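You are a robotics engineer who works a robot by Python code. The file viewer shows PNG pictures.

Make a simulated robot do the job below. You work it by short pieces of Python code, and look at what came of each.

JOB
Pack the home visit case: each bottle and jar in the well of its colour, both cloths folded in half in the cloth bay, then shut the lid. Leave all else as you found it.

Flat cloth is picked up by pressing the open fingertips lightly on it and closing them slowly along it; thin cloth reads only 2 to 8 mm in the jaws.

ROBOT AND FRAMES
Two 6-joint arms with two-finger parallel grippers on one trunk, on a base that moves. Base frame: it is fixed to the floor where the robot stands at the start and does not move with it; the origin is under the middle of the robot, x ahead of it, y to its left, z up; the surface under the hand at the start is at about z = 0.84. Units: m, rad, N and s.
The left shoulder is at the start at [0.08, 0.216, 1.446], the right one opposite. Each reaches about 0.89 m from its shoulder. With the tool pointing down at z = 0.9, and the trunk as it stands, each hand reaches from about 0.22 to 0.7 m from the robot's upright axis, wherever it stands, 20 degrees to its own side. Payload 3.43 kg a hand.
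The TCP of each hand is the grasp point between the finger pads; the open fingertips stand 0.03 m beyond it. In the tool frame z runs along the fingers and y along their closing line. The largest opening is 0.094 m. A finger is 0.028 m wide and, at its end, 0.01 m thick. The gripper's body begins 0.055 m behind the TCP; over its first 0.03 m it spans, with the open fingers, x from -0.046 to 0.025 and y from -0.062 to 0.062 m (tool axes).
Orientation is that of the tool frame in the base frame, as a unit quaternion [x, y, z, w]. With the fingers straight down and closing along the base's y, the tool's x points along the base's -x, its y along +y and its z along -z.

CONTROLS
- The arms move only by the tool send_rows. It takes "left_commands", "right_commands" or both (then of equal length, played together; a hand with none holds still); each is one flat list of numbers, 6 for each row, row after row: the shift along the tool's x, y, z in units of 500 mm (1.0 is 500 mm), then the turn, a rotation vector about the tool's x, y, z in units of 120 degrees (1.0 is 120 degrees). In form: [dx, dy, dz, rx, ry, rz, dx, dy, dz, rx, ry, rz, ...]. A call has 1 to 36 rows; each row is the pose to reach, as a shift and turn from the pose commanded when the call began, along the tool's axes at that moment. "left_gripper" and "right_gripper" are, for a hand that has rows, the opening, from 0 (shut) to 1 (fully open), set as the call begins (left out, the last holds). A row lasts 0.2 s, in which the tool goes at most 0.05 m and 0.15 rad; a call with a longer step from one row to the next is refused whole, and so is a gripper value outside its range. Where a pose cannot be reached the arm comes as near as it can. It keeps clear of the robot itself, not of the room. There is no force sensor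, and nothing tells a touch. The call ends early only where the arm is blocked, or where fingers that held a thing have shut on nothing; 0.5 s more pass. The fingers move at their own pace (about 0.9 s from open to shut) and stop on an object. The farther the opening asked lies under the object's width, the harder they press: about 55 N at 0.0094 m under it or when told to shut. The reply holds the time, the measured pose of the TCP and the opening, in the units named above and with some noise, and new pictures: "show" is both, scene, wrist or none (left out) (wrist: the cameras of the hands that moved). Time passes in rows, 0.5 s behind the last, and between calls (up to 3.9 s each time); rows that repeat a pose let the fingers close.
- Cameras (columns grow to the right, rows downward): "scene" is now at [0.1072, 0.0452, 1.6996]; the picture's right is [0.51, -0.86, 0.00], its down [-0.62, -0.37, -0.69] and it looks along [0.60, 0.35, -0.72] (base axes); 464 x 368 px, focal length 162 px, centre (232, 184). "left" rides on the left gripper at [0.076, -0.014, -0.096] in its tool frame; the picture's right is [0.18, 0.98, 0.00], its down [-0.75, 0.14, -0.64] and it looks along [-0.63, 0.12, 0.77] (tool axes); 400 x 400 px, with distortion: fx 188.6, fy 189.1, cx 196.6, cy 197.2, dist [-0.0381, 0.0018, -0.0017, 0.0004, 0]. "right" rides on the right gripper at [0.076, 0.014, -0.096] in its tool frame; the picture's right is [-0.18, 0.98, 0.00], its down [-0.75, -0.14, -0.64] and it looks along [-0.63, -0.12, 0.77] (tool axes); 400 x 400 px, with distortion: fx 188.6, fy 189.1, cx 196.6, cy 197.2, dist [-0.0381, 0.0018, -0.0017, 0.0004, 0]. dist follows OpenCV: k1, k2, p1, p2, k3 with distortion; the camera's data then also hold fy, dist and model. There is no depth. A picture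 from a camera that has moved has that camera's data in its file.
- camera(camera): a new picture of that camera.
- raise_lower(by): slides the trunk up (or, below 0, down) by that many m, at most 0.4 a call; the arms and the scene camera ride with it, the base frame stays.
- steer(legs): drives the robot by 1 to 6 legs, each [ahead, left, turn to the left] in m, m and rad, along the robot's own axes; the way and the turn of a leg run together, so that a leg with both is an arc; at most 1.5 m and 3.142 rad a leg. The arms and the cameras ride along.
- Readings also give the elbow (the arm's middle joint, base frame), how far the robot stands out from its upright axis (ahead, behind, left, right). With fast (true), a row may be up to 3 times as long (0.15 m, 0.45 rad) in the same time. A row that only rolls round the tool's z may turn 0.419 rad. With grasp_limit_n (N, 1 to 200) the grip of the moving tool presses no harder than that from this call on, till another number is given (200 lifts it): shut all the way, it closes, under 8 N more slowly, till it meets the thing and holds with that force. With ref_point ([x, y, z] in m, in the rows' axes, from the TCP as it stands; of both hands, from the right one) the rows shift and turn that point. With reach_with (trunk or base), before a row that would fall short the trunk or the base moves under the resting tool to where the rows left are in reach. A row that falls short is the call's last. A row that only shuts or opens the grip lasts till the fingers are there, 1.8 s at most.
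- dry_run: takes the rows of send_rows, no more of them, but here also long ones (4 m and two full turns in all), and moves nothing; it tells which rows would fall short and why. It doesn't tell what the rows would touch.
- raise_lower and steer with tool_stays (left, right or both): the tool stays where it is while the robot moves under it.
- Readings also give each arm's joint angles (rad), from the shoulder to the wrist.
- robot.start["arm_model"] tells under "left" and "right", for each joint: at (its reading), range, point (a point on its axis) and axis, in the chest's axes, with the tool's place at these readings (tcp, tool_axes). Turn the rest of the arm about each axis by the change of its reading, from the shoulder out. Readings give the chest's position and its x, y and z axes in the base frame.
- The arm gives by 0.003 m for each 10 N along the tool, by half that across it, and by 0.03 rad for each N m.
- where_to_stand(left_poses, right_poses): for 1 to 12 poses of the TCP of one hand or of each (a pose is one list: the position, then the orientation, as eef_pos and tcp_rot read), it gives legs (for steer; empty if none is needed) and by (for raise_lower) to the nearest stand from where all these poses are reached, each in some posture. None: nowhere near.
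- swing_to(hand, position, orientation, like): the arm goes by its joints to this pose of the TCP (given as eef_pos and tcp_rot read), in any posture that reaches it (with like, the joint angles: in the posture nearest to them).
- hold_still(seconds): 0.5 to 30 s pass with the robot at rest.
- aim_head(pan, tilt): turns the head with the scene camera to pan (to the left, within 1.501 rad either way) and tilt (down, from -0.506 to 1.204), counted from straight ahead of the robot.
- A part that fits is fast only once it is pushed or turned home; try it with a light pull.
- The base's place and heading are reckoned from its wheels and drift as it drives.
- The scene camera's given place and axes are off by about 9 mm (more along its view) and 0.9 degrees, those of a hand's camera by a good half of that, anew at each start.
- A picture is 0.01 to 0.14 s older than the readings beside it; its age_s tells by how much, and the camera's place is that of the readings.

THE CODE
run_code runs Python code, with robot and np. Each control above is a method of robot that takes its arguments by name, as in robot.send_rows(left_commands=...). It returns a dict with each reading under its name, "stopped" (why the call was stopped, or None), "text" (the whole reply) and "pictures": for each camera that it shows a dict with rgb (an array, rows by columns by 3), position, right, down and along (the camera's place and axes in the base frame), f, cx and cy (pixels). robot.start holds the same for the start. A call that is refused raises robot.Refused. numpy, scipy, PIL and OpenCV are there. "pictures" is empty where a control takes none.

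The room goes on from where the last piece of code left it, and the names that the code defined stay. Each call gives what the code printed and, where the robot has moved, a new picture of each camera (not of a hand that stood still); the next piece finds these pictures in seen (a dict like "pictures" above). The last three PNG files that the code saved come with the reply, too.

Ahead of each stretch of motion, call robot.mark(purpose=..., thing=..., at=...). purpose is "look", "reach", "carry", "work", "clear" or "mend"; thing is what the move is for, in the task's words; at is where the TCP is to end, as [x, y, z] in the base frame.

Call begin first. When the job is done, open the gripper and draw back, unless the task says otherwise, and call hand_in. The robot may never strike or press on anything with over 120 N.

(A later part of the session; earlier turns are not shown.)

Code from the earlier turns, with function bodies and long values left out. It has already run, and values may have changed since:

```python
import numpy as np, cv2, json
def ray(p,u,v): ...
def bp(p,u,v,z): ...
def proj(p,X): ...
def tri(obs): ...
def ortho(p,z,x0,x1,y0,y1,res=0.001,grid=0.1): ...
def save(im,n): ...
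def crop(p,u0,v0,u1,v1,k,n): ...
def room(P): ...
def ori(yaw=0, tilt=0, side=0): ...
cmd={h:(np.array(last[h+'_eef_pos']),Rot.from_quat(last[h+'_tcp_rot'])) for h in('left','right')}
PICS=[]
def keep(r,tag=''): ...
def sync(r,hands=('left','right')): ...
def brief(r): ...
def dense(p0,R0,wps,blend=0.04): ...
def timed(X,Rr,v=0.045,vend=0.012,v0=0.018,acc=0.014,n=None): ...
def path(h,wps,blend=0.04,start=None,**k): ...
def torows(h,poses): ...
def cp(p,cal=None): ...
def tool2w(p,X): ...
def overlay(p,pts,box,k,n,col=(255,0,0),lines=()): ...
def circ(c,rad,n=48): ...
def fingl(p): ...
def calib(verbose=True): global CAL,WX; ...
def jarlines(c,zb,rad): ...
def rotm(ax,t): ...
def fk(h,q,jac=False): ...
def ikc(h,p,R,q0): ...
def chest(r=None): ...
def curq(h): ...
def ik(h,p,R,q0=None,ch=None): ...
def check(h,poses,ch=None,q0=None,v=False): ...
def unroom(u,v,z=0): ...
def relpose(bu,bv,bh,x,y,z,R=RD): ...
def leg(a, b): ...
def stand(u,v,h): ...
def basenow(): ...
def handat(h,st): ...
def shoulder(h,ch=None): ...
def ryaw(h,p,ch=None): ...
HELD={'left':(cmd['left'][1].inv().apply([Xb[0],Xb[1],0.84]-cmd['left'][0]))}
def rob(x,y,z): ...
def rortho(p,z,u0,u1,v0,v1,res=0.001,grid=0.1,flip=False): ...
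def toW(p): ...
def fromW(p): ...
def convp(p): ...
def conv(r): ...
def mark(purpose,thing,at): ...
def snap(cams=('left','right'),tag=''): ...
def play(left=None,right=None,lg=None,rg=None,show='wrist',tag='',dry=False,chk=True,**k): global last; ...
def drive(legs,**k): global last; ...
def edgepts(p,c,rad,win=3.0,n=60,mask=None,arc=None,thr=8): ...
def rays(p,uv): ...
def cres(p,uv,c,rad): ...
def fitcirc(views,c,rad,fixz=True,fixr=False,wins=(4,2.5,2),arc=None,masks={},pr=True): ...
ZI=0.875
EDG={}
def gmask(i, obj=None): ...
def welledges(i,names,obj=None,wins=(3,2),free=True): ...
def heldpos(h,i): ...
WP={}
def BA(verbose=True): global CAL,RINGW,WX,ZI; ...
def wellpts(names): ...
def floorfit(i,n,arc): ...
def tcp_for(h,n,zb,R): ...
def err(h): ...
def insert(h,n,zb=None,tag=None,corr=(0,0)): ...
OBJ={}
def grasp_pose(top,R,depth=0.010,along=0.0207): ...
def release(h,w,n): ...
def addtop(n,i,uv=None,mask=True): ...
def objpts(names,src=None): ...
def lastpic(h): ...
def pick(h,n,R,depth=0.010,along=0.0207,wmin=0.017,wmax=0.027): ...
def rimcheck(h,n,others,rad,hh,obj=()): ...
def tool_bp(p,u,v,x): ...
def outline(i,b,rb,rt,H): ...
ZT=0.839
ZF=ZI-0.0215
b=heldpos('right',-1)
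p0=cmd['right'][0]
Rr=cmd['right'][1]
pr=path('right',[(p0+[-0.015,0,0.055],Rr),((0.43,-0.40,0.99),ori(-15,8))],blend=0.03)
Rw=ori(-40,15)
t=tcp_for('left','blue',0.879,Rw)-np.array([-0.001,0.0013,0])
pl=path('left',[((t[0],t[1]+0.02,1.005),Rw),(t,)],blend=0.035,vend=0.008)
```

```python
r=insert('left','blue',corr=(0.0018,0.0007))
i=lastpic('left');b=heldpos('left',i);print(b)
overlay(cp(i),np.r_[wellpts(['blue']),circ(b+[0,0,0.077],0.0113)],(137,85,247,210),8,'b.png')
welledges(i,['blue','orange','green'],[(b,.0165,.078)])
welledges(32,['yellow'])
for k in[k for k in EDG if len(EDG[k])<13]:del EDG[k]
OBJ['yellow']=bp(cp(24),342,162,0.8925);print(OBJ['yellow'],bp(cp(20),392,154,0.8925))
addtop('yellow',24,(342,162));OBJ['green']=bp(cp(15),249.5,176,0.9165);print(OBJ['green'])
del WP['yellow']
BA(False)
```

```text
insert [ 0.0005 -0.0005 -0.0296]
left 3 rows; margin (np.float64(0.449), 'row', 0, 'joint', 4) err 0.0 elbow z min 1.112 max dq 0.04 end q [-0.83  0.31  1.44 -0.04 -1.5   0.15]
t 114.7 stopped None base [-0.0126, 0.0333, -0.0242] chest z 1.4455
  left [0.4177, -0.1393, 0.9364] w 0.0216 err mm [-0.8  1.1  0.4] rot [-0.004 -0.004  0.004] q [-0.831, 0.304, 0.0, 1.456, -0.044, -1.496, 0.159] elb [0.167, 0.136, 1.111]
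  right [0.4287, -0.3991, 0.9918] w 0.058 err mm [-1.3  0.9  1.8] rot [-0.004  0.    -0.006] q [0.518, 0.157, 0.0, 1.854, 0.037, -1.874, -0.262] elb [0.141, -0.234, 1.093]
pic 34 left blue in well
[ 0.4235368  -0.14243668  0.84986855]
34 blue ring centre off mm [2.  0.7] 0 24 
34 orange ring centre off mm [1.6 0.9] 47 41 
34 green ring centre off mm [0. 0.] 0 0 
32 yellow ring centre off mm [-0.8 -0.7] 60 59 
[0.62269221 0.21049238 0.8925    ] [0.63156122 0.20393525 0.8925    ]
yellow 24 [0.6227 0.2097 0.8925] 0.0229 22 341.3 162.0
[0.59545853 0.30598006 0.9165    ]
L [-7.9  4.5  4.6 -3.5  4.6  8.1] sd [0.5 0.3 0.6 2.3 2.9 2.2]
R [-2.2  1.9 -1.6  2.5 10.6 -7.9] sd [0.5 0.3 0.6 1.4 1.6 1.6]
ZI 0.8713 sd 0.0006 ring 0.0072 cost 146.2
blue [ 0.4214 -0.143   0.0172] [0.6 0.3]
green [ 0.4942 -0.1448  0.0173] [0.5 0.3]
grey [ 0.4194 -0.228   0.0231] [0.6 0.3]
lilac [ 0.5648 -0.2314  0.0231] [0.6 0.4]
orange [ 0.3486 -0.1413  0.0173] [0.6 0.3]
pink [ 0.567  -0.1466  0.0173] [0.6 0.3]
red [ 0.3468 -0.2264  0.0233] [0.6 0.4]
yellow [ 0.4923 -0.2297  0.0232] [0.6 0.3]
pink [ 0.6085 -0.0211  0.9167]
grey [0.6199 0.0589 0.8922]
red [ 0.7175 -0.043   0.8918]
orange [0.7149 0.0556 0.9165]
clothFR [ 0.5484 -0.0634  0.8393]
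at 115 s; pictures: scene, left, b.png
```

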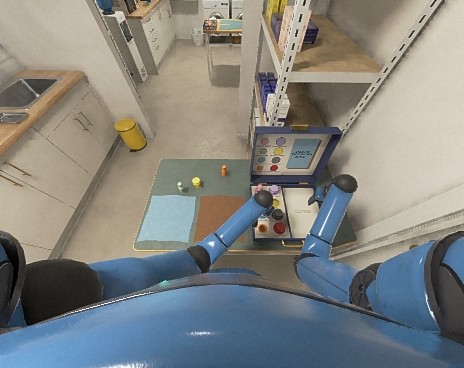

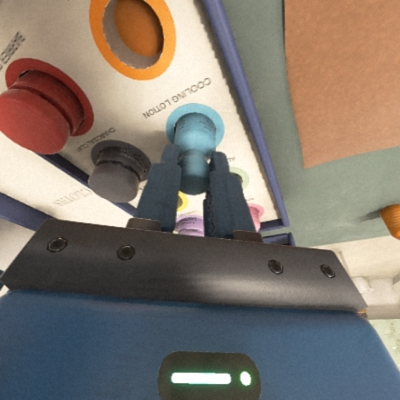

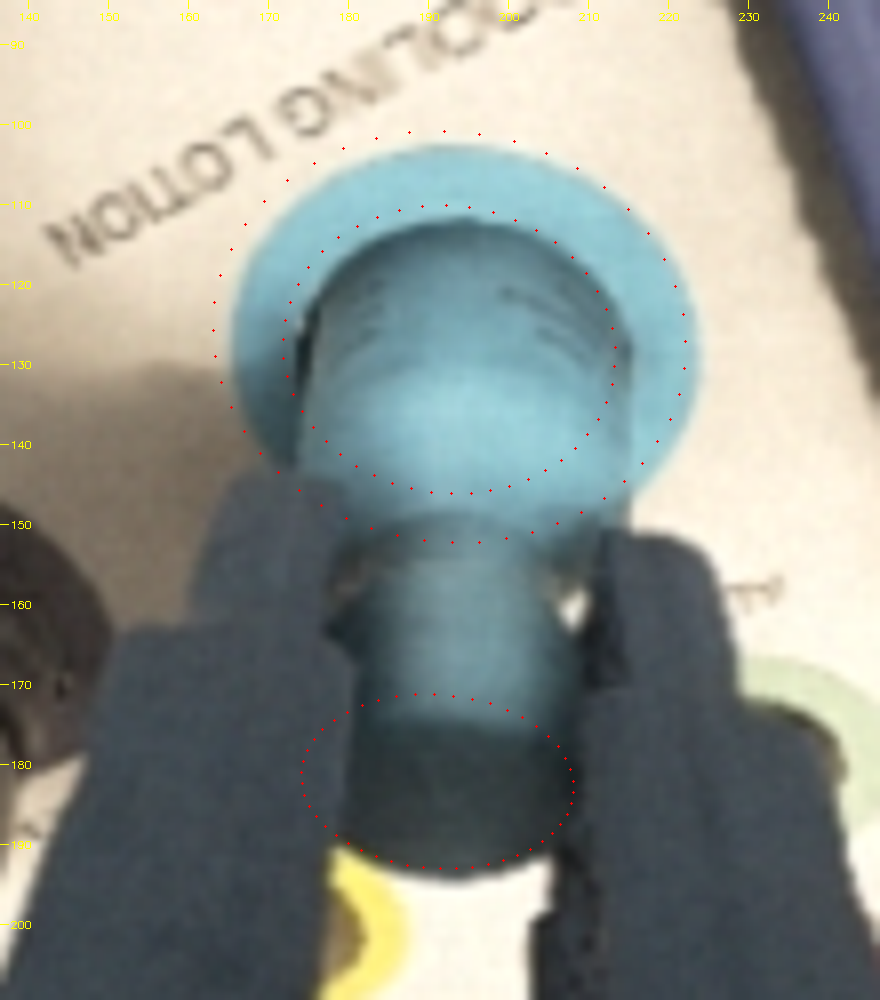

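```python
OBJ['yellow']=np.array([0.622,0.2095,0.8925]);OBJ['orange']=WX['orange'].copy()
Rg=ori(-10,20);g=grasp_pose(OBJ['yellow'],Rg,0.009);hv=g-Rg.apply([0,0,0.045])
p0=cmd['left'][0];Rp=cmd['left'][1]
ps=path('left',[(p0+[-0.006,0.006,0.05],Rp),(hv-Rg.apply([0,0,0.035]),Rg),(hv,Rg)],blend=0.035)
Rw=ori(-30,20);print(ik('left',grasp_pose([0.4923,-0.2297,0.903],Rw,0.009),Rw)[:2])
assert check('left',ps)
r=release('left',0.064,'blue')
mark("reach","yellow jar",g)
r=play(left=ps,tag='over yellow');i=len(PICS)-1
addtop('yellow',i);del WP['yellow']
overlay(cp(i),objpts(['yellow','green','orange'],OBJ),(50,60,350,260),4,'a.png')
```

```text
(array([-0.86534658,  0.65474284,  0.79715294, -0.13592489, -1.12757701,
        0.40487791]), np.float64(3.3510179693734044e-06))
left 14 rows; margin (np.float64(0.345), 'row', 2, 'joint', 4) err 0.0 elbow z min 1.096 max dq 0.09 end q [-0.02  0.29  1.48  0.05 -1.43 -0.13]
t 115.9 stopped None base [-0.0126, 0.0333, -0.0242] chest z 1.4455
  left [0.4181, -0.1396, 0.9371] w 0.0642 err mm [-0.4  0.8  1.1] rot [-0.004 -0.004  0.004] q [-0.831, 0.305, 0.0, 1.456, -0.042, -1.497, 0.159] elb [0.167, 0.136, 1.111]
  right [0.4287, -0.399, 0.9918] w 0.058 err mm [-1.3  1.   1.8] rot [-0.004  0.    -0.006] q [0.518, 0.157, 0.0, 1.854, 0.037, -1.874, -0.262] elb [0.141, -0.234, 1.093]
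left 14 rows; margin (np.float64(0.345), 'row', 2, 'joint', 4) err 0.0 elbow z min 1.096 max dq 0.09 end q [-0.02  0.29  1.48  0.05 -1.43 -0.13]
t 119.1 stopped None base [-0.0126, 0.0333, -0.0242] chest z 1.4455
  left [0.5996, 0.2146, 0.9464] w 0.0642 err mm [-0.3  1.2  1.2] rot [-0.    -0.001 -0.003] q [-0.014, 0.291, 0.0, 1.491, 0.049, -1.433, -0.138] elb [0.211, 0.24, 1.109]
  right [0.4288, -0.399, 0.9918] w 0.058 err mm [-1.2  1.   1.8] rot [-0.004  0.    -0.006] q [0.518, 0.157, 0.0, 1.854, 0.037, -1.874, -0.262] elb [0.141, -0.234, 1.093]
pic 35 left over yellow
yellow 35 [0.622  0.2108 0.8925] 0.0219 14 191.8 149.4
at 119 s; pictures: scene, left, a.png
```

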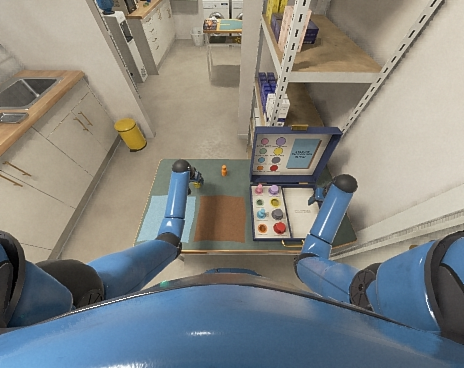

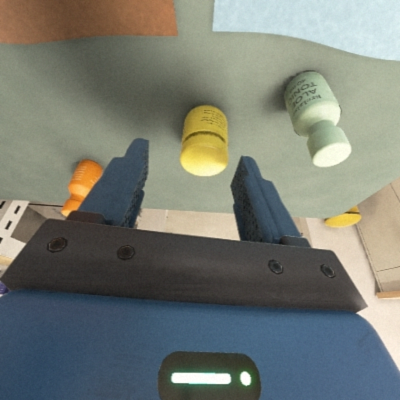

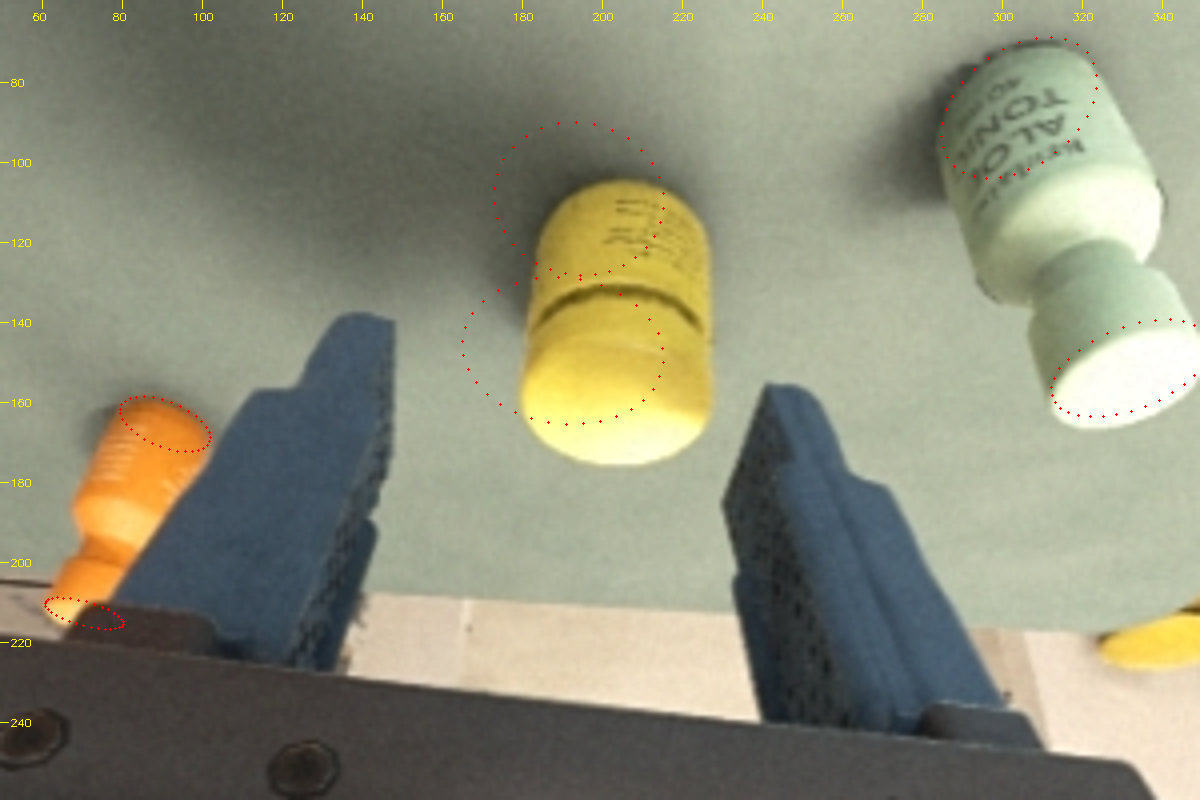

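```python
def fitobj(i,uv,H,rb,rt):
    p=cp(i);c=bp(p,*uv,ZT+H-0.001);b=np.array([c[0],c[1],ZT])
    for k in range(2):
        cb,ct=outline(i,b,rb,rt,H);b[:2]=0.7*cb[:2]+0.3*ct[:2]
    print('foot',cb.round(4),'top',ct.round(4));return np.array([b[0],b[1],ZT+H])
Y=fitobj(35,(203.7,159),0.0562,0.0212,0.019)
Gn=fitobj(35,(331.5,154),0.0795,0.0157,0.0100)
OBJ['yellow']=Y-[0,0,0.003];OBJ['green']=Gn-[0,0,0.002]
overlay(cp(35),objpts(['yellow','green'],OBJ),(160,60,370,190),6,'a.png')
overlay(cp(24),objpts(['yellow'],OBJ),(280,100,390,200),7,'b.png')
```

```text
35 along-view shift of foot -0.1, of top 4.6 mm; slopes 0.63 1.33
35 along-view shift of foot 3.3, of top 3.3 mm; slopes 0.66 1.33
foot [0.6363 0.221  0.84  ] top [0.6363 0.2211 0.8952]
35 along-view shift of foot 0.5, of top 1.6 mm; slopes 0.64 1.50
35 along-view shift of foot 0.7, of top 0.8 mm; slopes 0.65 1.50
foot [0.5975 0.3064 0.84  ] top [0.5974 0.3065 0.9185]
at 119 s; pictures: a.png, b.png
```

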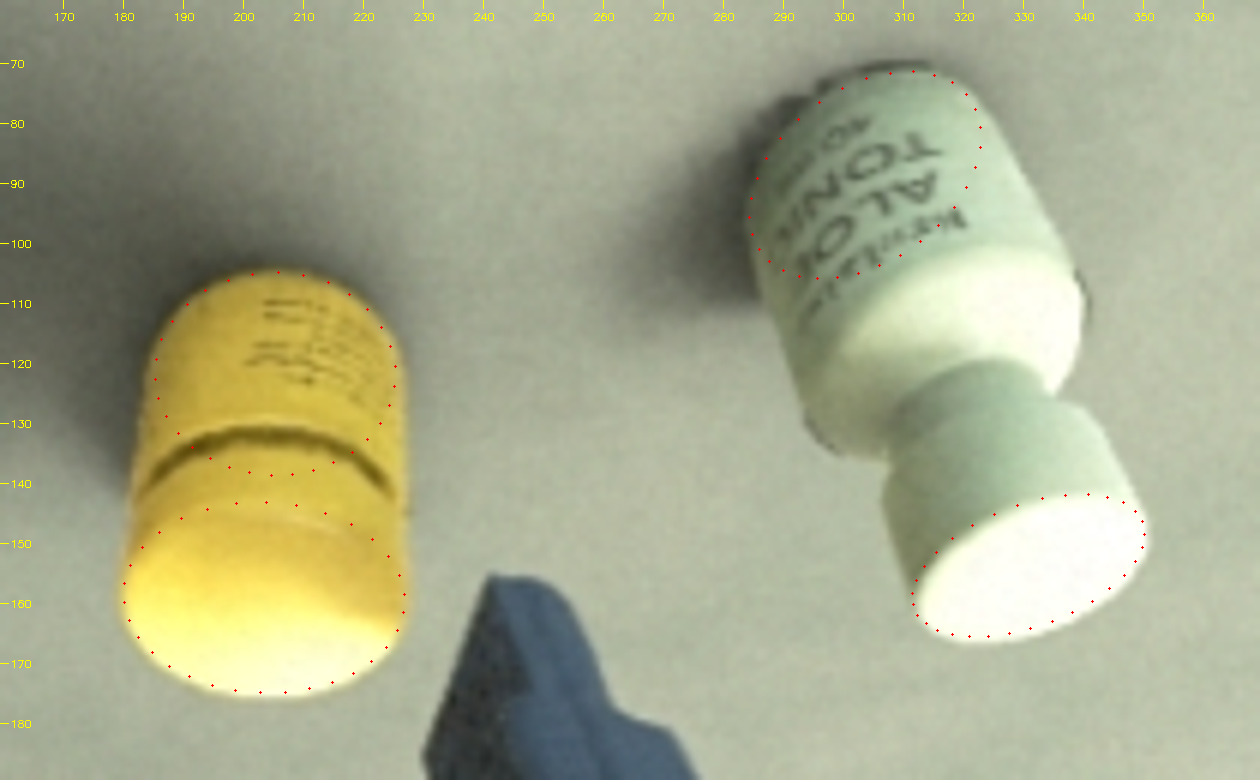

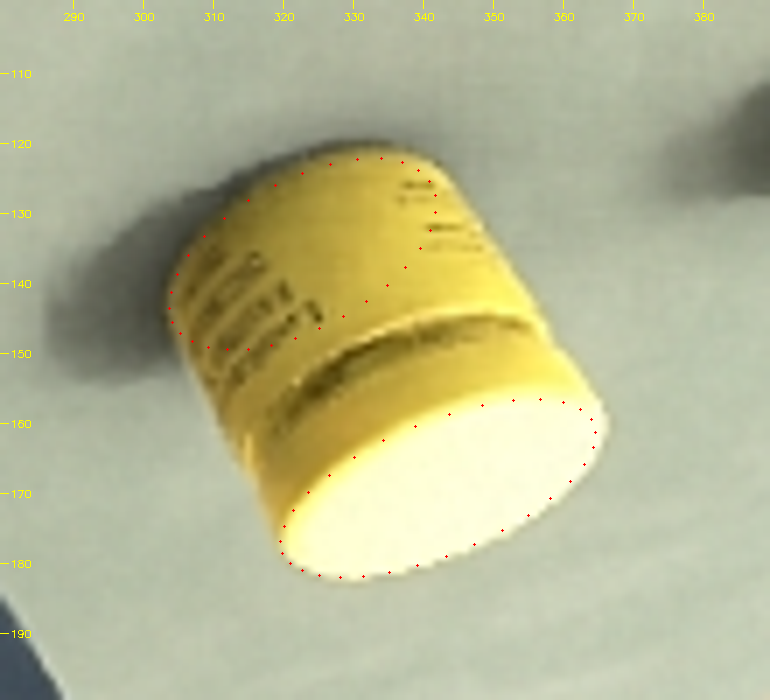

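```python
r=pick('left','yellow',Rg,0.009,wmin=0.038,wmax=0.047)
t=tcp_for('left','yellow',0.878,Rw)-np.array([-0.0015,0.0008,0]);p0=cmd['left'][0]
mark("carry","yellow jar",tcp_for('left','yellow',ZF,Rw))
r=play(left=path('left',[(p0+[-0.005,-0.005,0.06],),((0.495,-0.07,0.975),Rw),((t[0],t[1],0.975),Rw),(t,)],blend=0.035,vend=0.008),tag='yellow at rim')
rimcheck('left','yellow',['green'],0.0212,0.055)
```

```text
left 4 rows; margin (np.float64(0.617), 'row', 0, 'joint', 4) err 0.0 elbow z min 1.113 max dq 0.1 end q [ 0.    0.38  1.22  0.05 -1.25 -0.16]
t 120.3 stopped None base [-0.0126, 0.0333, -0.0242] chest z 1.4455
  left [0.6293, 0.2217, 0.9034] w 0.0642 err mm [-0.3  0.6  1.4] rot [-0.    -0.001 -0.003] q [0.003, 0.38, 0.0, 1.223, 0.058, -1.257, -0.166] elb [0.241, 0.241, 1.123]
  right [0.4287, -0.3991, 0.9918] w 0.058 err mm [-1.3  0.9  1.8] rot [-0.004  0.    -0.006] q [0.518, 0.157, 0.0, 1.854, 0.037, -1.874, -0.262] elb [0.141, -0.234, 1.093]
t 122.3 stopped None base [-0.0126, 0.0333, -0.0242] chest z 1.4455
  left [0.6289, 0.2213, 0.9033] w 0.0428 err mm [-0.7  0.2  1.3] rot [-0.    -0.001 -0.003] q [0.002, 0.379, 0.0, 1.225, 0.058, -1.258, -0.164] elb [0.241, 0.241, 1.123]
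  right [0.4287, -0.399, 0.9919] w 0.058 err mm [-1.3  1.   1.9] rot [-0.004  0.    -0.006] q [0.518, 0.157, 0.0, 1.854, 0.037, -1.874, -0.262] elb [0.141, -0.234, 1.093]
pic 36 left grip yellow
held [0.0152 0.0011 0.0629]
left 16 rows; margin (np.float64(0.484), 'row', 7, 'joint', 4) err 0.0 elbow z min 1.105 max dq 0.13 end q [-0.86  0.64  0.92 -0.13 -1.23  0.39]
t 125.9 stopped None base [-0.0126, 0.0334, -0.0242] chest z 1.4455
  left [0.487, -0.2265, 0.943] w 0.0428 err mm [-0.3  0.7  0.7] rot [-0.001  0.     0.001] q [-0.866, 0.632, 0.0, 0.93, -0.131, -1.237, 0.389] elb [0.226, 0.055, 1.175]
  right [0.4287, -0.3989, 0.9918] w 0.058 err mm [-1.3  1.1  1.8] rot [-0.004  0.    -0.006] q [0.518, 0.157, 0.0, 1.854, 0.037, -1.874, -0.262] elb [0.141, -0.234, 1.093]
pic 37 left yellow at rim
37 yellow ring centre off mm [2.1 0.5] 22 36 
37 green ring centre off mm [2.4 0.9] 60 60 
  c [ 0.493  -0.2284  0.8797] r 0.0212 n [60] med mm 0.13
held bottom model [ 0.4934 -0.2299  0.8787] seen [ 0.493  -0.2284  0.8797] well [ 0.4923 -0.2297  0.0232]
at 126 s; pictures: scene, left, a.png
```

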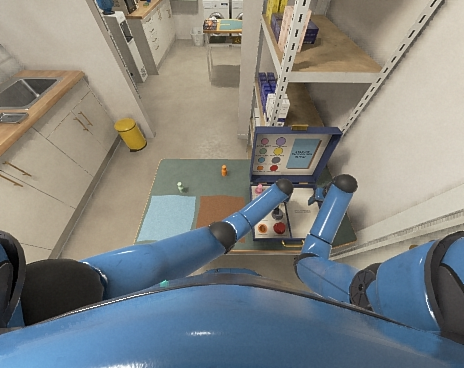

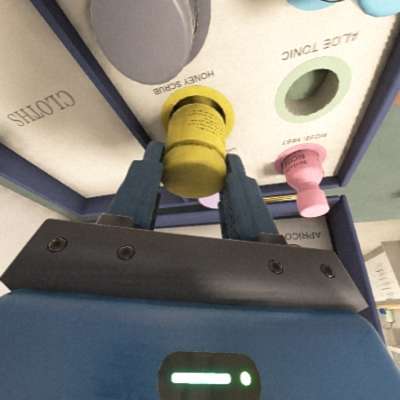

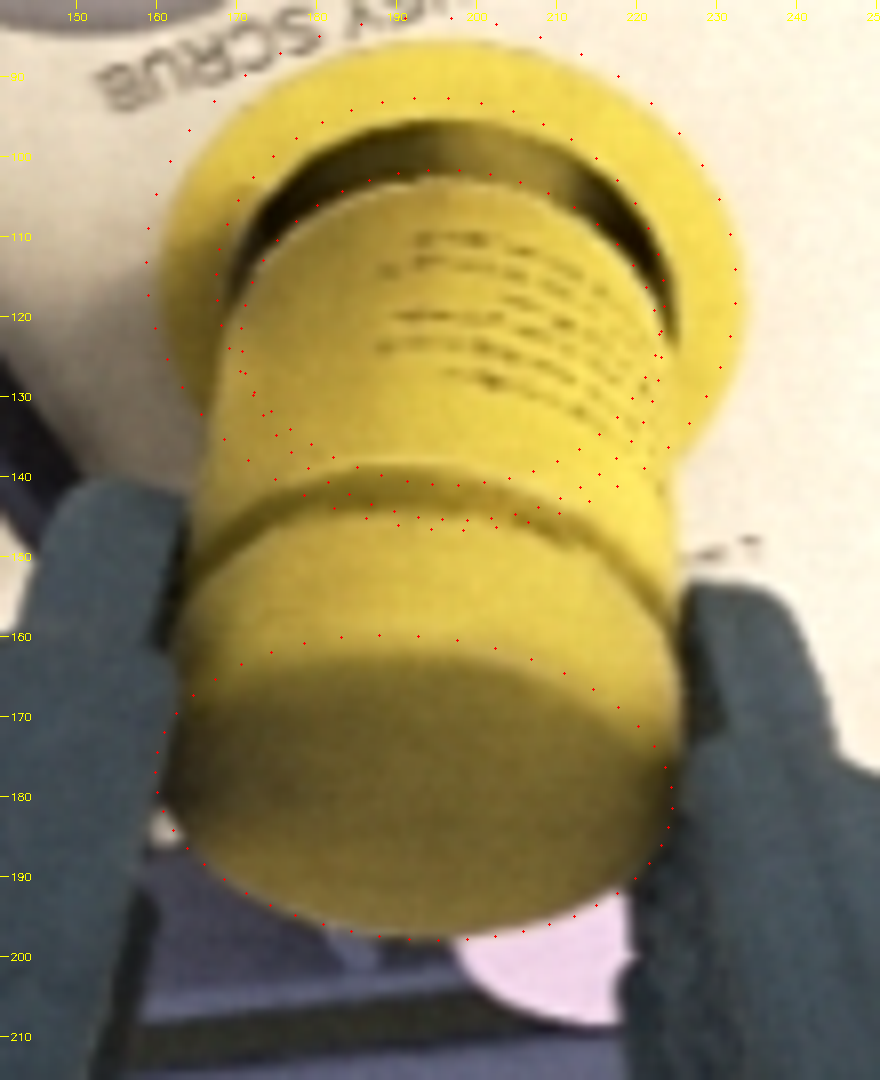

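```python
r=insert('left','yellow',corr=(0.0019,0.0005))
i=lastpic('left');b=heldpos('left',i);print(b)
overlay(cp(i),np.r_[wellpts(['yellow']),circ(b+[0,0,0.055],0.0212)],(137,85,247,210),8,'b.png')
```

```text
insert [ 0.0011 -0.0009 -0.0285]
left 3 rows; margin (np.float64(0.739), 'row', 2, 'joint', 2) err 0.0 elbow z min 1.179 max dq 0.06 end q [-0.86  0.67  0.77 -0.14 -1.12  0.41]
t 127.0 stopped None base [-0.0126, 0.0333, -0.0242] chest z 1.4455
  left [0.4876, -0.2272, 0.9144] w 0.0428 err mm [-0.8  0.8  0.6] rot [-0.001  0.     0.001] q [-0.866, 0.66, 0.0, 0.792, -0.136, -1.127, 0.405] elb [0.231, 0.049, 1.182]
  right [0.4288, -0.3991, 0.9918] w 0.058 err mm [-1.2  0.9  1.8] rot [-0.004  0.    -0.006] q [0.518, 0.157, 0.0, 1.854, 0.037, -1.874, -0.262] elb [0.141, -0.234, 1.093]
pic 38 left yellow in well
[ 0.49363656 -0.22906675  0.85009641]
at 127 s; pictures: scene, left, b.png
```

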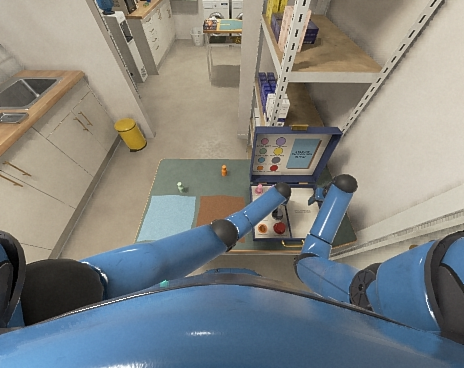

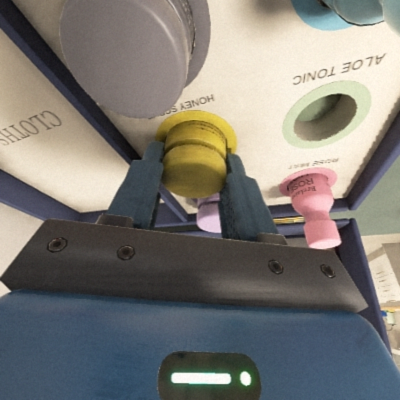

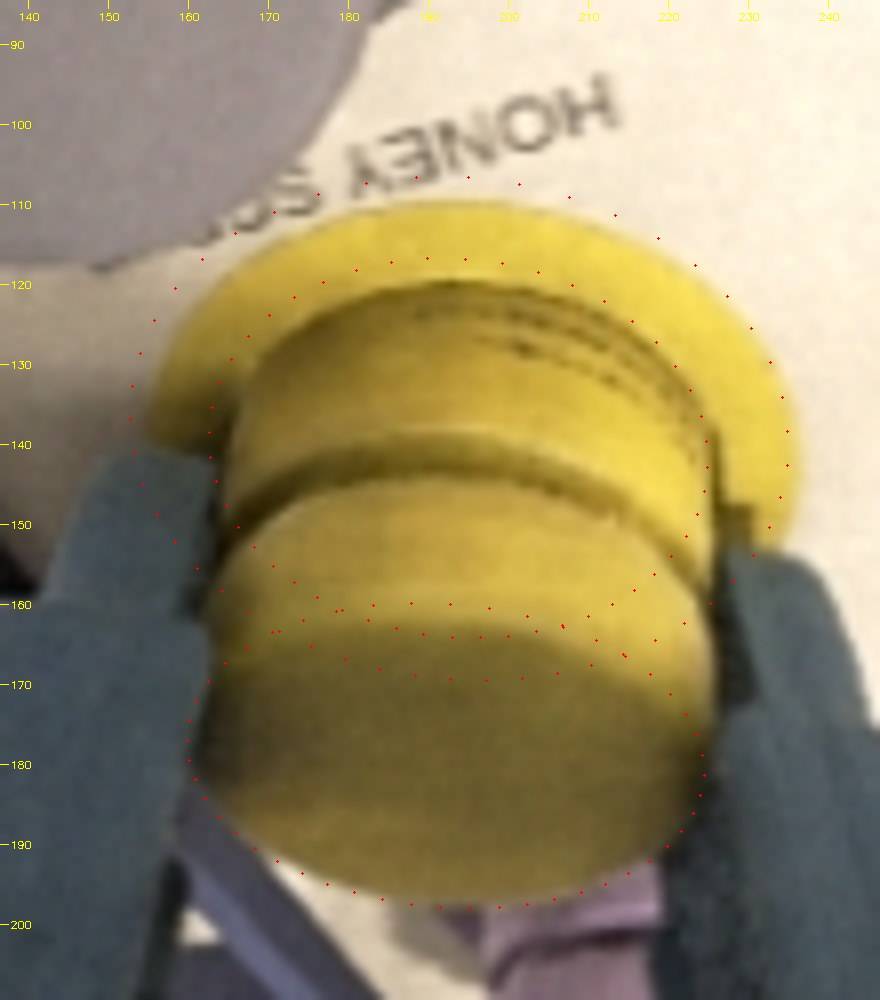

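```python
welledges(38,['yellow','green'],[(heldpos('left',38),.022,.055)])
OBJ['green']=np.array([0.5973,0.3064,0.917])
Rg=ori(-10,15);g=grasp_pose(OBJ['green'],Rg)-np.array([-0.0004,0.0008,0.0008])
p0=cmd['left'][0];Rp=cmd['left'][1]
ps=path('left',[(p0+[-0.006,0.004,0.07],Rp),((0.50,-0.05,0.99),Rp),(g-Rg.apply([0,0,0.07]),Rg),(g,Rg)],blend=0.03,vend=0.009)
assert check('left',ps)
r=release('left',0.058,'yellow')
mark("reach","green bottle",g)
r=play(left=ps,tag='at green');i=len(PICS)-1
Gn=fitobj(i,proj(cp(i),OBJ['green'])[0],0.0795,0.0157,0.0100)
overlay(cp(i),objpts(['green'],OBJ),(130,70,260,220),6,'a.png')
```

```text
38 yellow ring centre off mm [2.1 0.6] 0 14 
38 green ring centre off mm [2.6 1. ] 60 60 
left 18 rows; margin (np.float64(0.314), 'row', 13, 'joint', 4) err 0.0 elbow z min 1.098 max dq 0.21 end q [ 0.18  0.33  1.38  0.08 -1.47 -0.32]
t 127.7 stopped None base [-0.0126, 0.0333, -0.0242] chest z 1.4455
  left [0.4878, -0.2274, 0.9153] w 0.0576 err mm [-0.6  0.6  1.5] rot [-0.001  0.     0.001] q [-0.864, 0.661, 0.0, 0.792, -0.136, -1.129, 0.405] elb [0.231, 0.049, 1.182]
  right [0.4287, -0.399, 0.9918] w 0.058 err mm [-1.3  1.   1.8] rot [-0.004  0.    -0.006] q [0.518, 0.157, 0.0, 1.854, 0.037, -1.874, -0.262] elb [0.141, -0.234, 1.093]
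left 18 rows; margin (np.float64(0.314), 'row', 13, 'joint', 4) err 0.0 elbow z min 1.099 max dq 0.21 end q [ 0.18  0.33  1.38  0.08 -1.47 -0.32]
t 131.7 stopped None base [-0.0126, 0.0333, -0.0242] chest z 1.4455
  left [0.5917, 0.3074, 0.9267] w 0.0576 err mm [-0.7  0.9  0.5] rot [-0.001 -0.001  0.001] q [0.176, 0.332, 0.0, 1.388, 0.084, -1.471, -0.325] elb [0.224, 0.268, 1.115]
  right [0.4288, -0.3988, 0.9919] w 0.058 err mm [-1.2  1.2  1.9] rot [-0.004  0.    -0.006] q [0.518, 0.157, 0.0, 1.854, 0.037, -1.874, -0.262] elb [0.141, -0.234, 1.093]
pic 39 left at green
39 along-view shift of foot 0.6, of top 0.5 mm; slopes 0.51 1.33
39 along-view shift of foot 0.0, of top -0.1 mm; slopes 0.51 1.33
foot [0.5972 0.3056 0.84  ] top [0.5972 0.3061 0.9185]
at 132 s; pictures: scene, left, a.png
```

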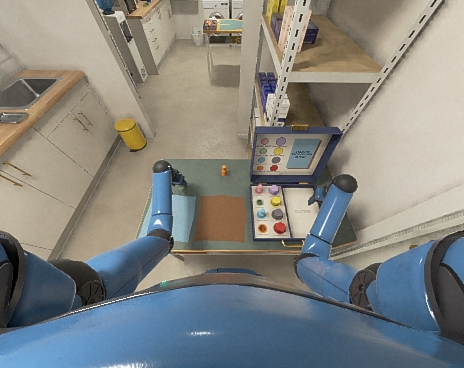

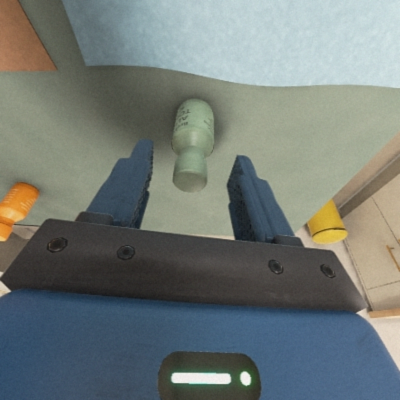

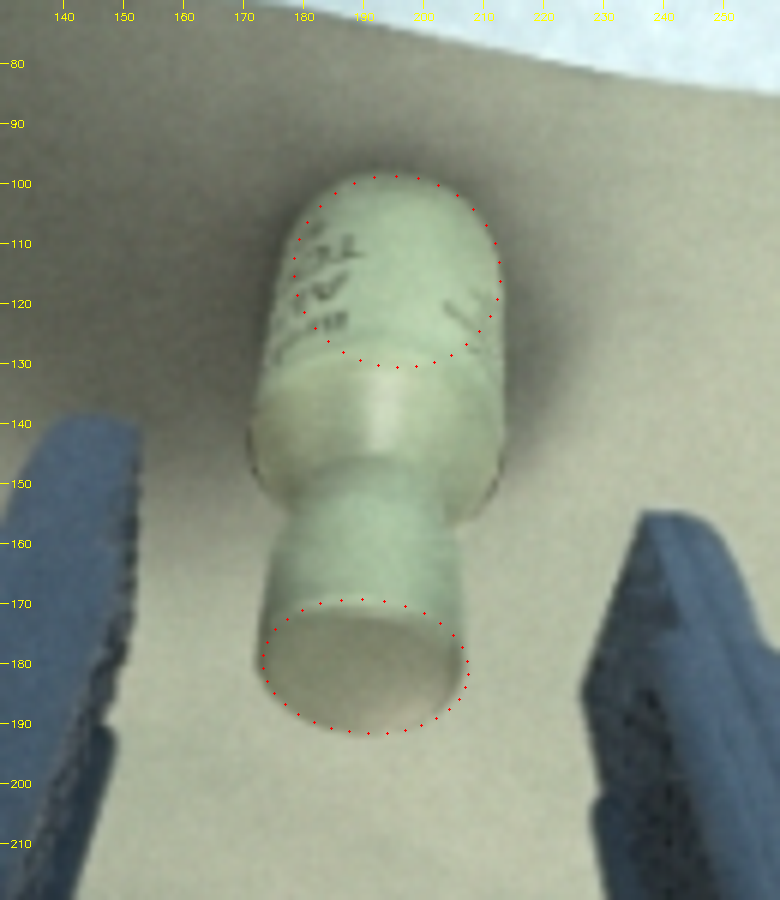

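```python
def grip(h,n,wmin=0.017,wmax=0.027):
    r=play(**{h:[cmd[h]],h[0]+'g':0},grasp_limit_n=18,tag='grip '+n)
    assert wmin<r[h+'_width']<wmax
    p=PICS[-1];HELD[h]=p['tR'].inv().apply([OBJ[n][0],OBJ[n][1],ZT]-p['tp']);HELD[h][1]=0.0012 if h=='left' else -0.0005;print('held',HELD[h].round(4))
grip('left','green')
Rw=ori(-35,15)
t=tcp_for('left','green',0.878,Rw)+np.array([0.0028,0.0,0]);p0=cmd['left'][0]
mark("carry","green bottle",tcp_for('left','green',ZF,Rw))
r=play(left=path('left',[(p0+[-0.003,-0.005,0.05],),((t[0],t[1]+0.03,0.998),Rw),((t[0],t[1],0.99),Rw),(t,)],blend=0.03,vend=0.008),tag='green at rim')
rimcheck('left','green',[],0.0157,0.078)
```

```text
t 134.9 stopped None base [-0.0126, 0.0333, -0.0242] chest z 1.4455
  left [0.5914, 0.3067, 0.9266] w 0.0216 err mm [-1.   0.2  0.4] rot [-0.001 -0.003  0.001] q [0.176, 0.326, 0.0, 1.393, 0.084, -1.468, -0.325] elb [0.223, 0.268, 1.114]
  right [0.4288, -0.399, 0.9918] w 0.058 err mm [-1.2  1.   1.8] rot [-0.004  0.    -0.006] q [0.518, 0.157, 0.0, 1.854, 0.037, -1.874, -0.262] elb [0.141, -0.234, 1.093]
pic 40 left grip green
held [0.0173 0.0012 0.0861]
left 15 rows; margin (np.float64(0.328), 'row', 6, 'joint', 4) err 0.0 elbow z min 1.104 max dq 0.09 end q [-0.73  0.48  1.28 -0.04 -1.5   0.15]
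t 138.4 stopped None base [-0.0126, 0.0334, -0.0242] chest z 1.4455
  left [0.4913, -0.1417, 0.9667] w 0.0216 err mm [-0.5  0.9  1.1] rot [-0.002 -0.002  0.004] q [-0.735, 0.473, 0.0, 1.293, -0.04, -1.503, 0.15] elb [0.216, 0.109, 1.14]
  right [0.4287, -0.3989, 0.9919] w 0.058 err mm [-1.3  1.1  1.9] rot [-0.004  0.    -0.006] q [0.518, 0.157, 0.0, 1.854, 0.037, -1.874, -0.262] elb [0.141, -0.234, 1.093]
pic 41 left green at rim
41 green ring centre off mm [1.5 0.8] 22 40 
  c [ 0.495  -0.1441  0.8801] r 0.0157 n [60] med mm 0.1
held bottom model [ 0.4968 -0.1441  0.8791] seen [ 0.495  -0.1441  0.8801] well [ 0.4942 -0.1448  0.0173]
at 138 s; pictures: scene, left, a.png
```

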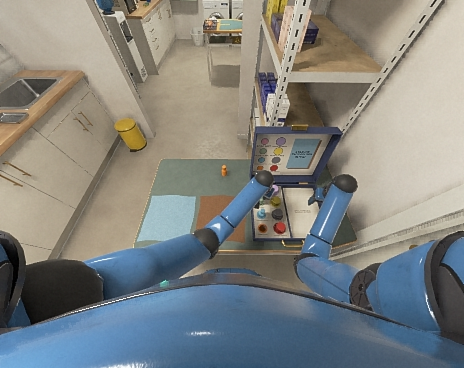

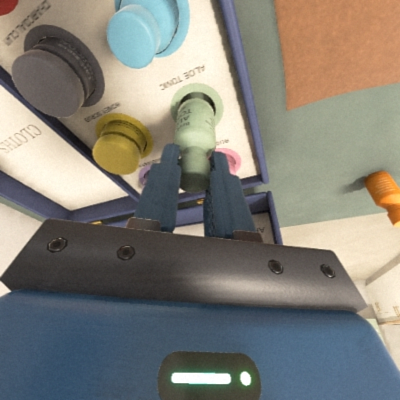

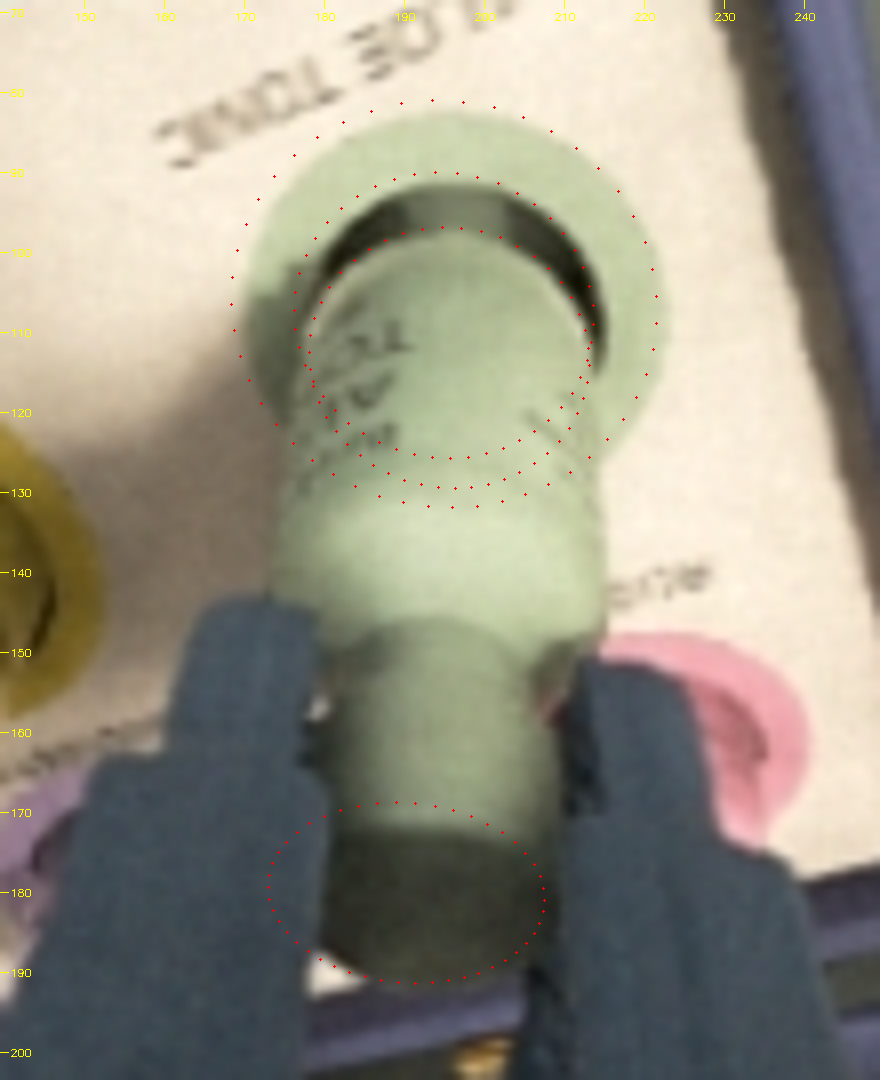

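```python
r=insert('left','green',corr=(0.0015,0.0008))
i=lastpic('left');b=heldpos('left',i);print(b)
overlay(cp(i),np.r_[wellpts(['green']),circ(b+[0,0,0.078],0.0113)],(137,85,247,210),8,'b.png')
```

```text
insert [ 0.0008  0.0001 -0.0289]
left 3 rows; margin (np.float64(0.536), 'row', 0, 'joint', 4) err 0.0 elbow z min 1.141 max dq 0.04 end q [-0.73  0.48  1.19 -0.04 -1.41  0.15]
t 139.3 stopped None base [-0.0126, 0.0333, -0.0242] chest z 1.4455
  left [0.4921, -0.1423, 0.9381] w 0.0216 err mm [-0.4  0.2  1.4] rot [-0.002 -0.002  0.004] q [-0.735, 0.473, 0.0, 1.204, -0.04, -1.414, 0.154] elb [0.216, 0.109, 1.14]
  right [0.4288, -0.3991, 0.9918] w 0.058 err mm [-1.2  0.9  1.8] rot [-0.004  0.    -0.006] q [0.518, 0.157, 0.0, 1.854, 0.037, -1.874, -0.262] elb [0.141, -0.234, 1.093]
pic 42 left green in well
[ 0.49575856 -0.14466927  0.85049998]
at 139 s; pictures: scene, left, b.png
```

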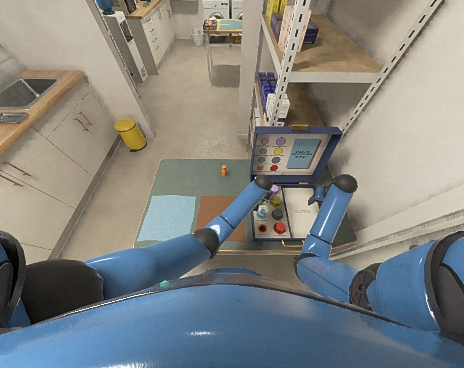

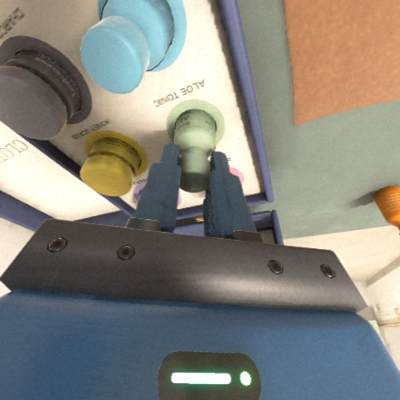

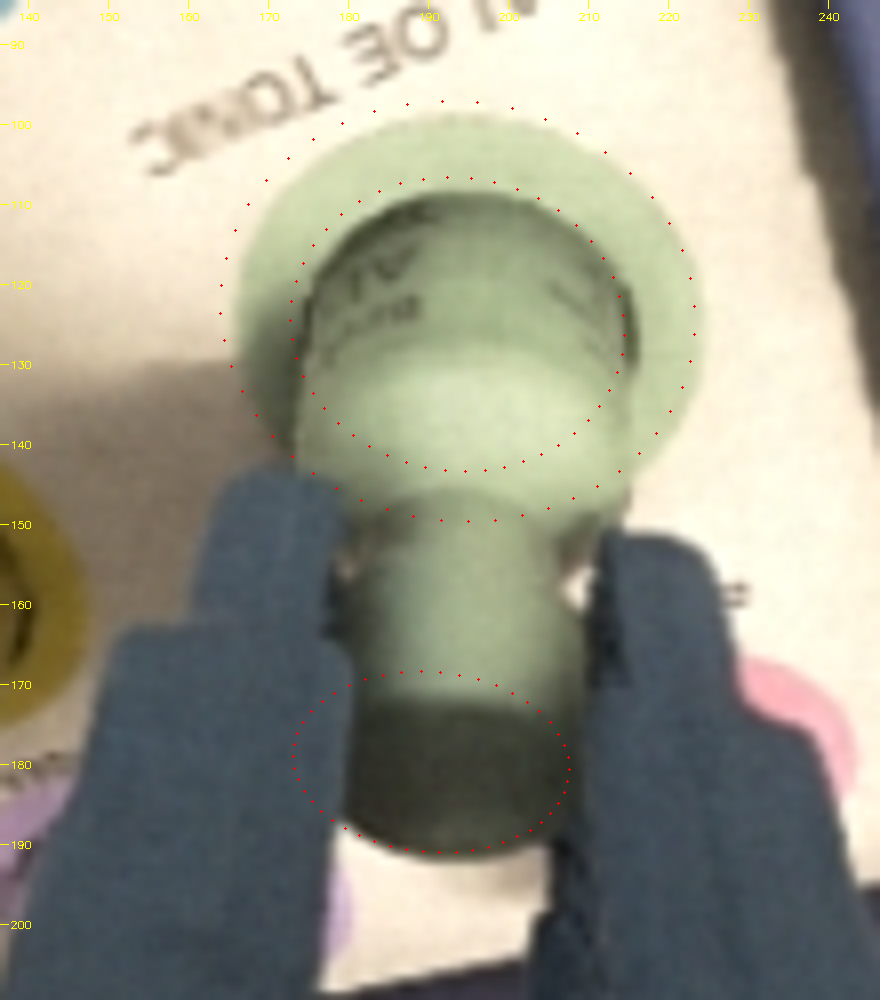

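```python
OBJ['orange']=np.array([0.7160,0.0560,0.917])
Rg=ori(-20,30);g=grasp_pose(OBJ['orange'],Rg)-np.array([-0.0004,0.0008,0.0008])
p0=cmd['left'][0];Rp=cmd['left'][1]
ps=path('left',[(p0+[-0.006,0.004,0.055],Rp),((0.55,0.02,0.995),ori(-25,24)),(g-Rg.apply([0,0,0.065]),Rg),(g,Rg)],blend=0.03,vend=0.009)
assert check('left',ps)
r=release('left',0.05,'green')
mark("reach","orange bottle",g)
r=play(left=ps,tag='at orange');i=len(PICS)-1
Gn=fitobj(i,proj(cp(i),OBJ['orange'])[0],0.0795,0.0157,0.0100)
overlay(cp(i),objpts(['orange'],OBJ),(130,70,260,220),6,'a.png')
```

```text
left 13 rows; margin (np.float64(0.424), 'row', 2, 'joint', 4) err 0.0 elbow z min 1.109 max dq 0.16 end q [-0.25  0.65  0.79  0.05 -0.92 -0.09]
t 140.1 stopped None base [-0.0126, 0.0333, -0.0242] chest z 1.4455
  left [0.4922, -0.1424, 0.9378] w 0.0496 err mm [-0.3  0.1  1.1] rot [-0.002 -0.002  0.004] q [-0.735, 0.473, 0.0, 1.201, -0.04, -1.412, 0.154] elb [0.216, 0.109, 1.14]
  right [0.4287, -0.399, 0.9918] w 0.058 err mm [-1.3  1.   1.8] rot [-0.004  0.    -0.006] q [0.518, 0.157, 0.0, 1.854, 0.037, -1.874, -0.262] elb [0.141, -0.234, 1.093]
left 13 rows; margin (np.float64(0.424), 'row', 2, 'joint', 4) err 0.0 elbow z min 1.109 max dq 0.16 end q [-0.25  0.65  0.79  0.05 -0.92 -0.09]
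t 143.1 stopped None base [-0.0126, 0.0333, -0.0242] chest z 1.4455
  left [0.7061, 0.0596, 0.9259] w 0.0496 err mm [-0.6  0.9  1.8] rot [-0.001 -0.004 -0.003] q [-0.248, 0.637, 0.0, 0.819, 0.049, -0.93, -0.099] elb [0.309, 0.179, 1.176]
  right [0.4289, -0.3989, 0.9917] w 0.058 err mm [-1.1  1.1  1.7] rot [-0.004  0.    -0.006] q [0.518, 0.157, 0.0, 1.854, 0.037, -1.874, -0.262] elb [0.141, -0.234, 1.093]
pic 43 left at orange
43 along-view shift of foot 2.5, of top 21.1 mm; slopes 0.78 2.81
43 along-view shift of foot -1.3, of top -5.0 mm; slopes 0.81 2.46
foot [0.7215 0.0543 0.84  ] top [0.7179 0.0552 0.9185]
at 143 s; pictures: scene, left, a.png
```

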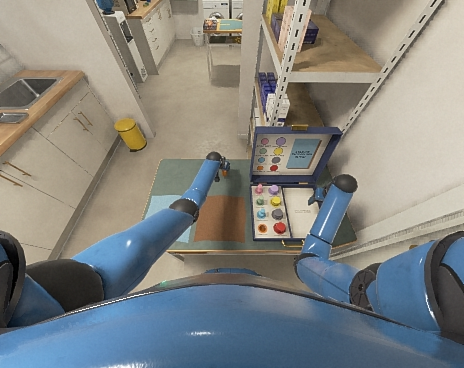

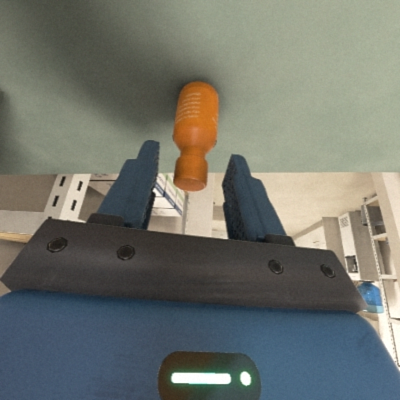

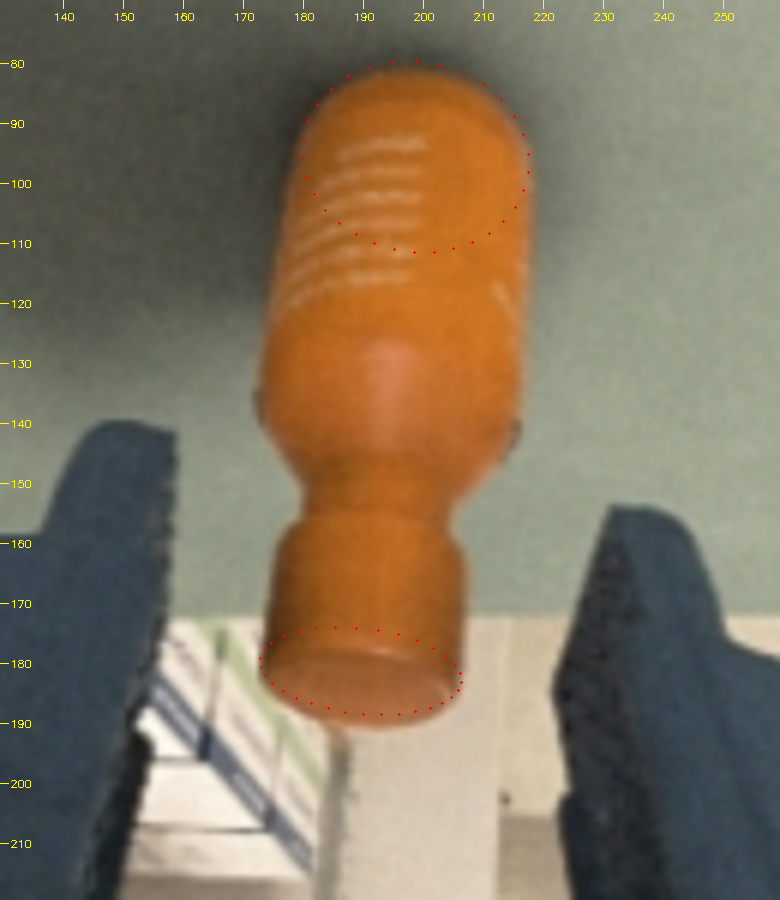

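```python
OBJ['orange']=np.array([0.7177,0.0555,0.917])
grip('left','orange')
Rw=ori(-55,30)
t=tcp_for('left','orange',0.878,Rw)+np.array([0.0025,0.0,0]);p0=cmd['left'][0]
mark("carry","orange bottle",tcp_for('left','orange',ZF,Rw))
r=play(left=path('left',[(p0+[-0.02,0,0.05],),((t[0]+0.005,t[1]+0.06,0.995),Rw),((t[0],t[1],0.99),Rw),(t,)],blend=0.035,vend=0.008),tag='orange at rim')
rimcheck('left','orange',[],0.0157,0.078)
```

```text
t 145.4 stopped None base [-0.0126, 0.0333, -0.0242] chest z 1.4455
  left [0.7061, 0.0598, 0.9254] w 0.0216 err mm [-0.6  1.1  1.3] rot [-0.    -0.002 -0.003] q [-0.248, 0.641, 0.0, 0.813, 0.049, -0.93, -0.099] elb [0.309, 0.179, 1.177]
  right [0.4288, -0.3989, 0.9918] w 0.058 err mm [-1.2  1.1  1.8] rot [-0.004  0.    -0.006] q [0.518, 0.157, 0.0, 1.854, 0.037, -1.874, -0.262] elb [0.141, -0.234, 1.093]
pic 44 left grip orange
held [0.0327 0.0012 0.0809]
left 14 rows; margin (np.float64(0.543), 'row', 9, 'joint', 2) err 0.0 elbow z min 1.082 max dq 0.2 end q [-0.92  0.03  1.84  0.01 -1.34 -0.01]
t 148.7 stopped None base [-0.0127, 0.0334, -0.0242] chest z 1.4455
  left [0.3421, -0.1314, 0.9652] w 0.0216 err mm [-1.   0.6  0.8] rot [ 0.001 -0.004 -0.001] q [-0.923, 0.024, 0.0, 1.847, 0.003, -1.347, -0.014] elb [0.099, 0.207, 1.084]
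  right [0.4286, -0.3989, 0.9919] w 0.058 err mm [-1.4  1.1  1.9] rot [-0.004  0.    -0.006] q [0.518, 0.157, 0.0, 1.854, 0.037, -1.874, -0.262] elb [0.141, -0.234, 1.093]
pic 45 left orange at rim
45 orange ring centre off mm [ 1.4 -1.1] 23 41 
  c [ 0.3491 -0.1394  0.8798] r 0.0157 n [60] med mm 0.06
held bottom model [ 0.3504 -0.1406  0.8788] seen [ 0.3491 -0.1394  0.8798] well [ 0.3486 -0.1413  0.0173]
at 149 s; pictures: scene, left, a.png
```

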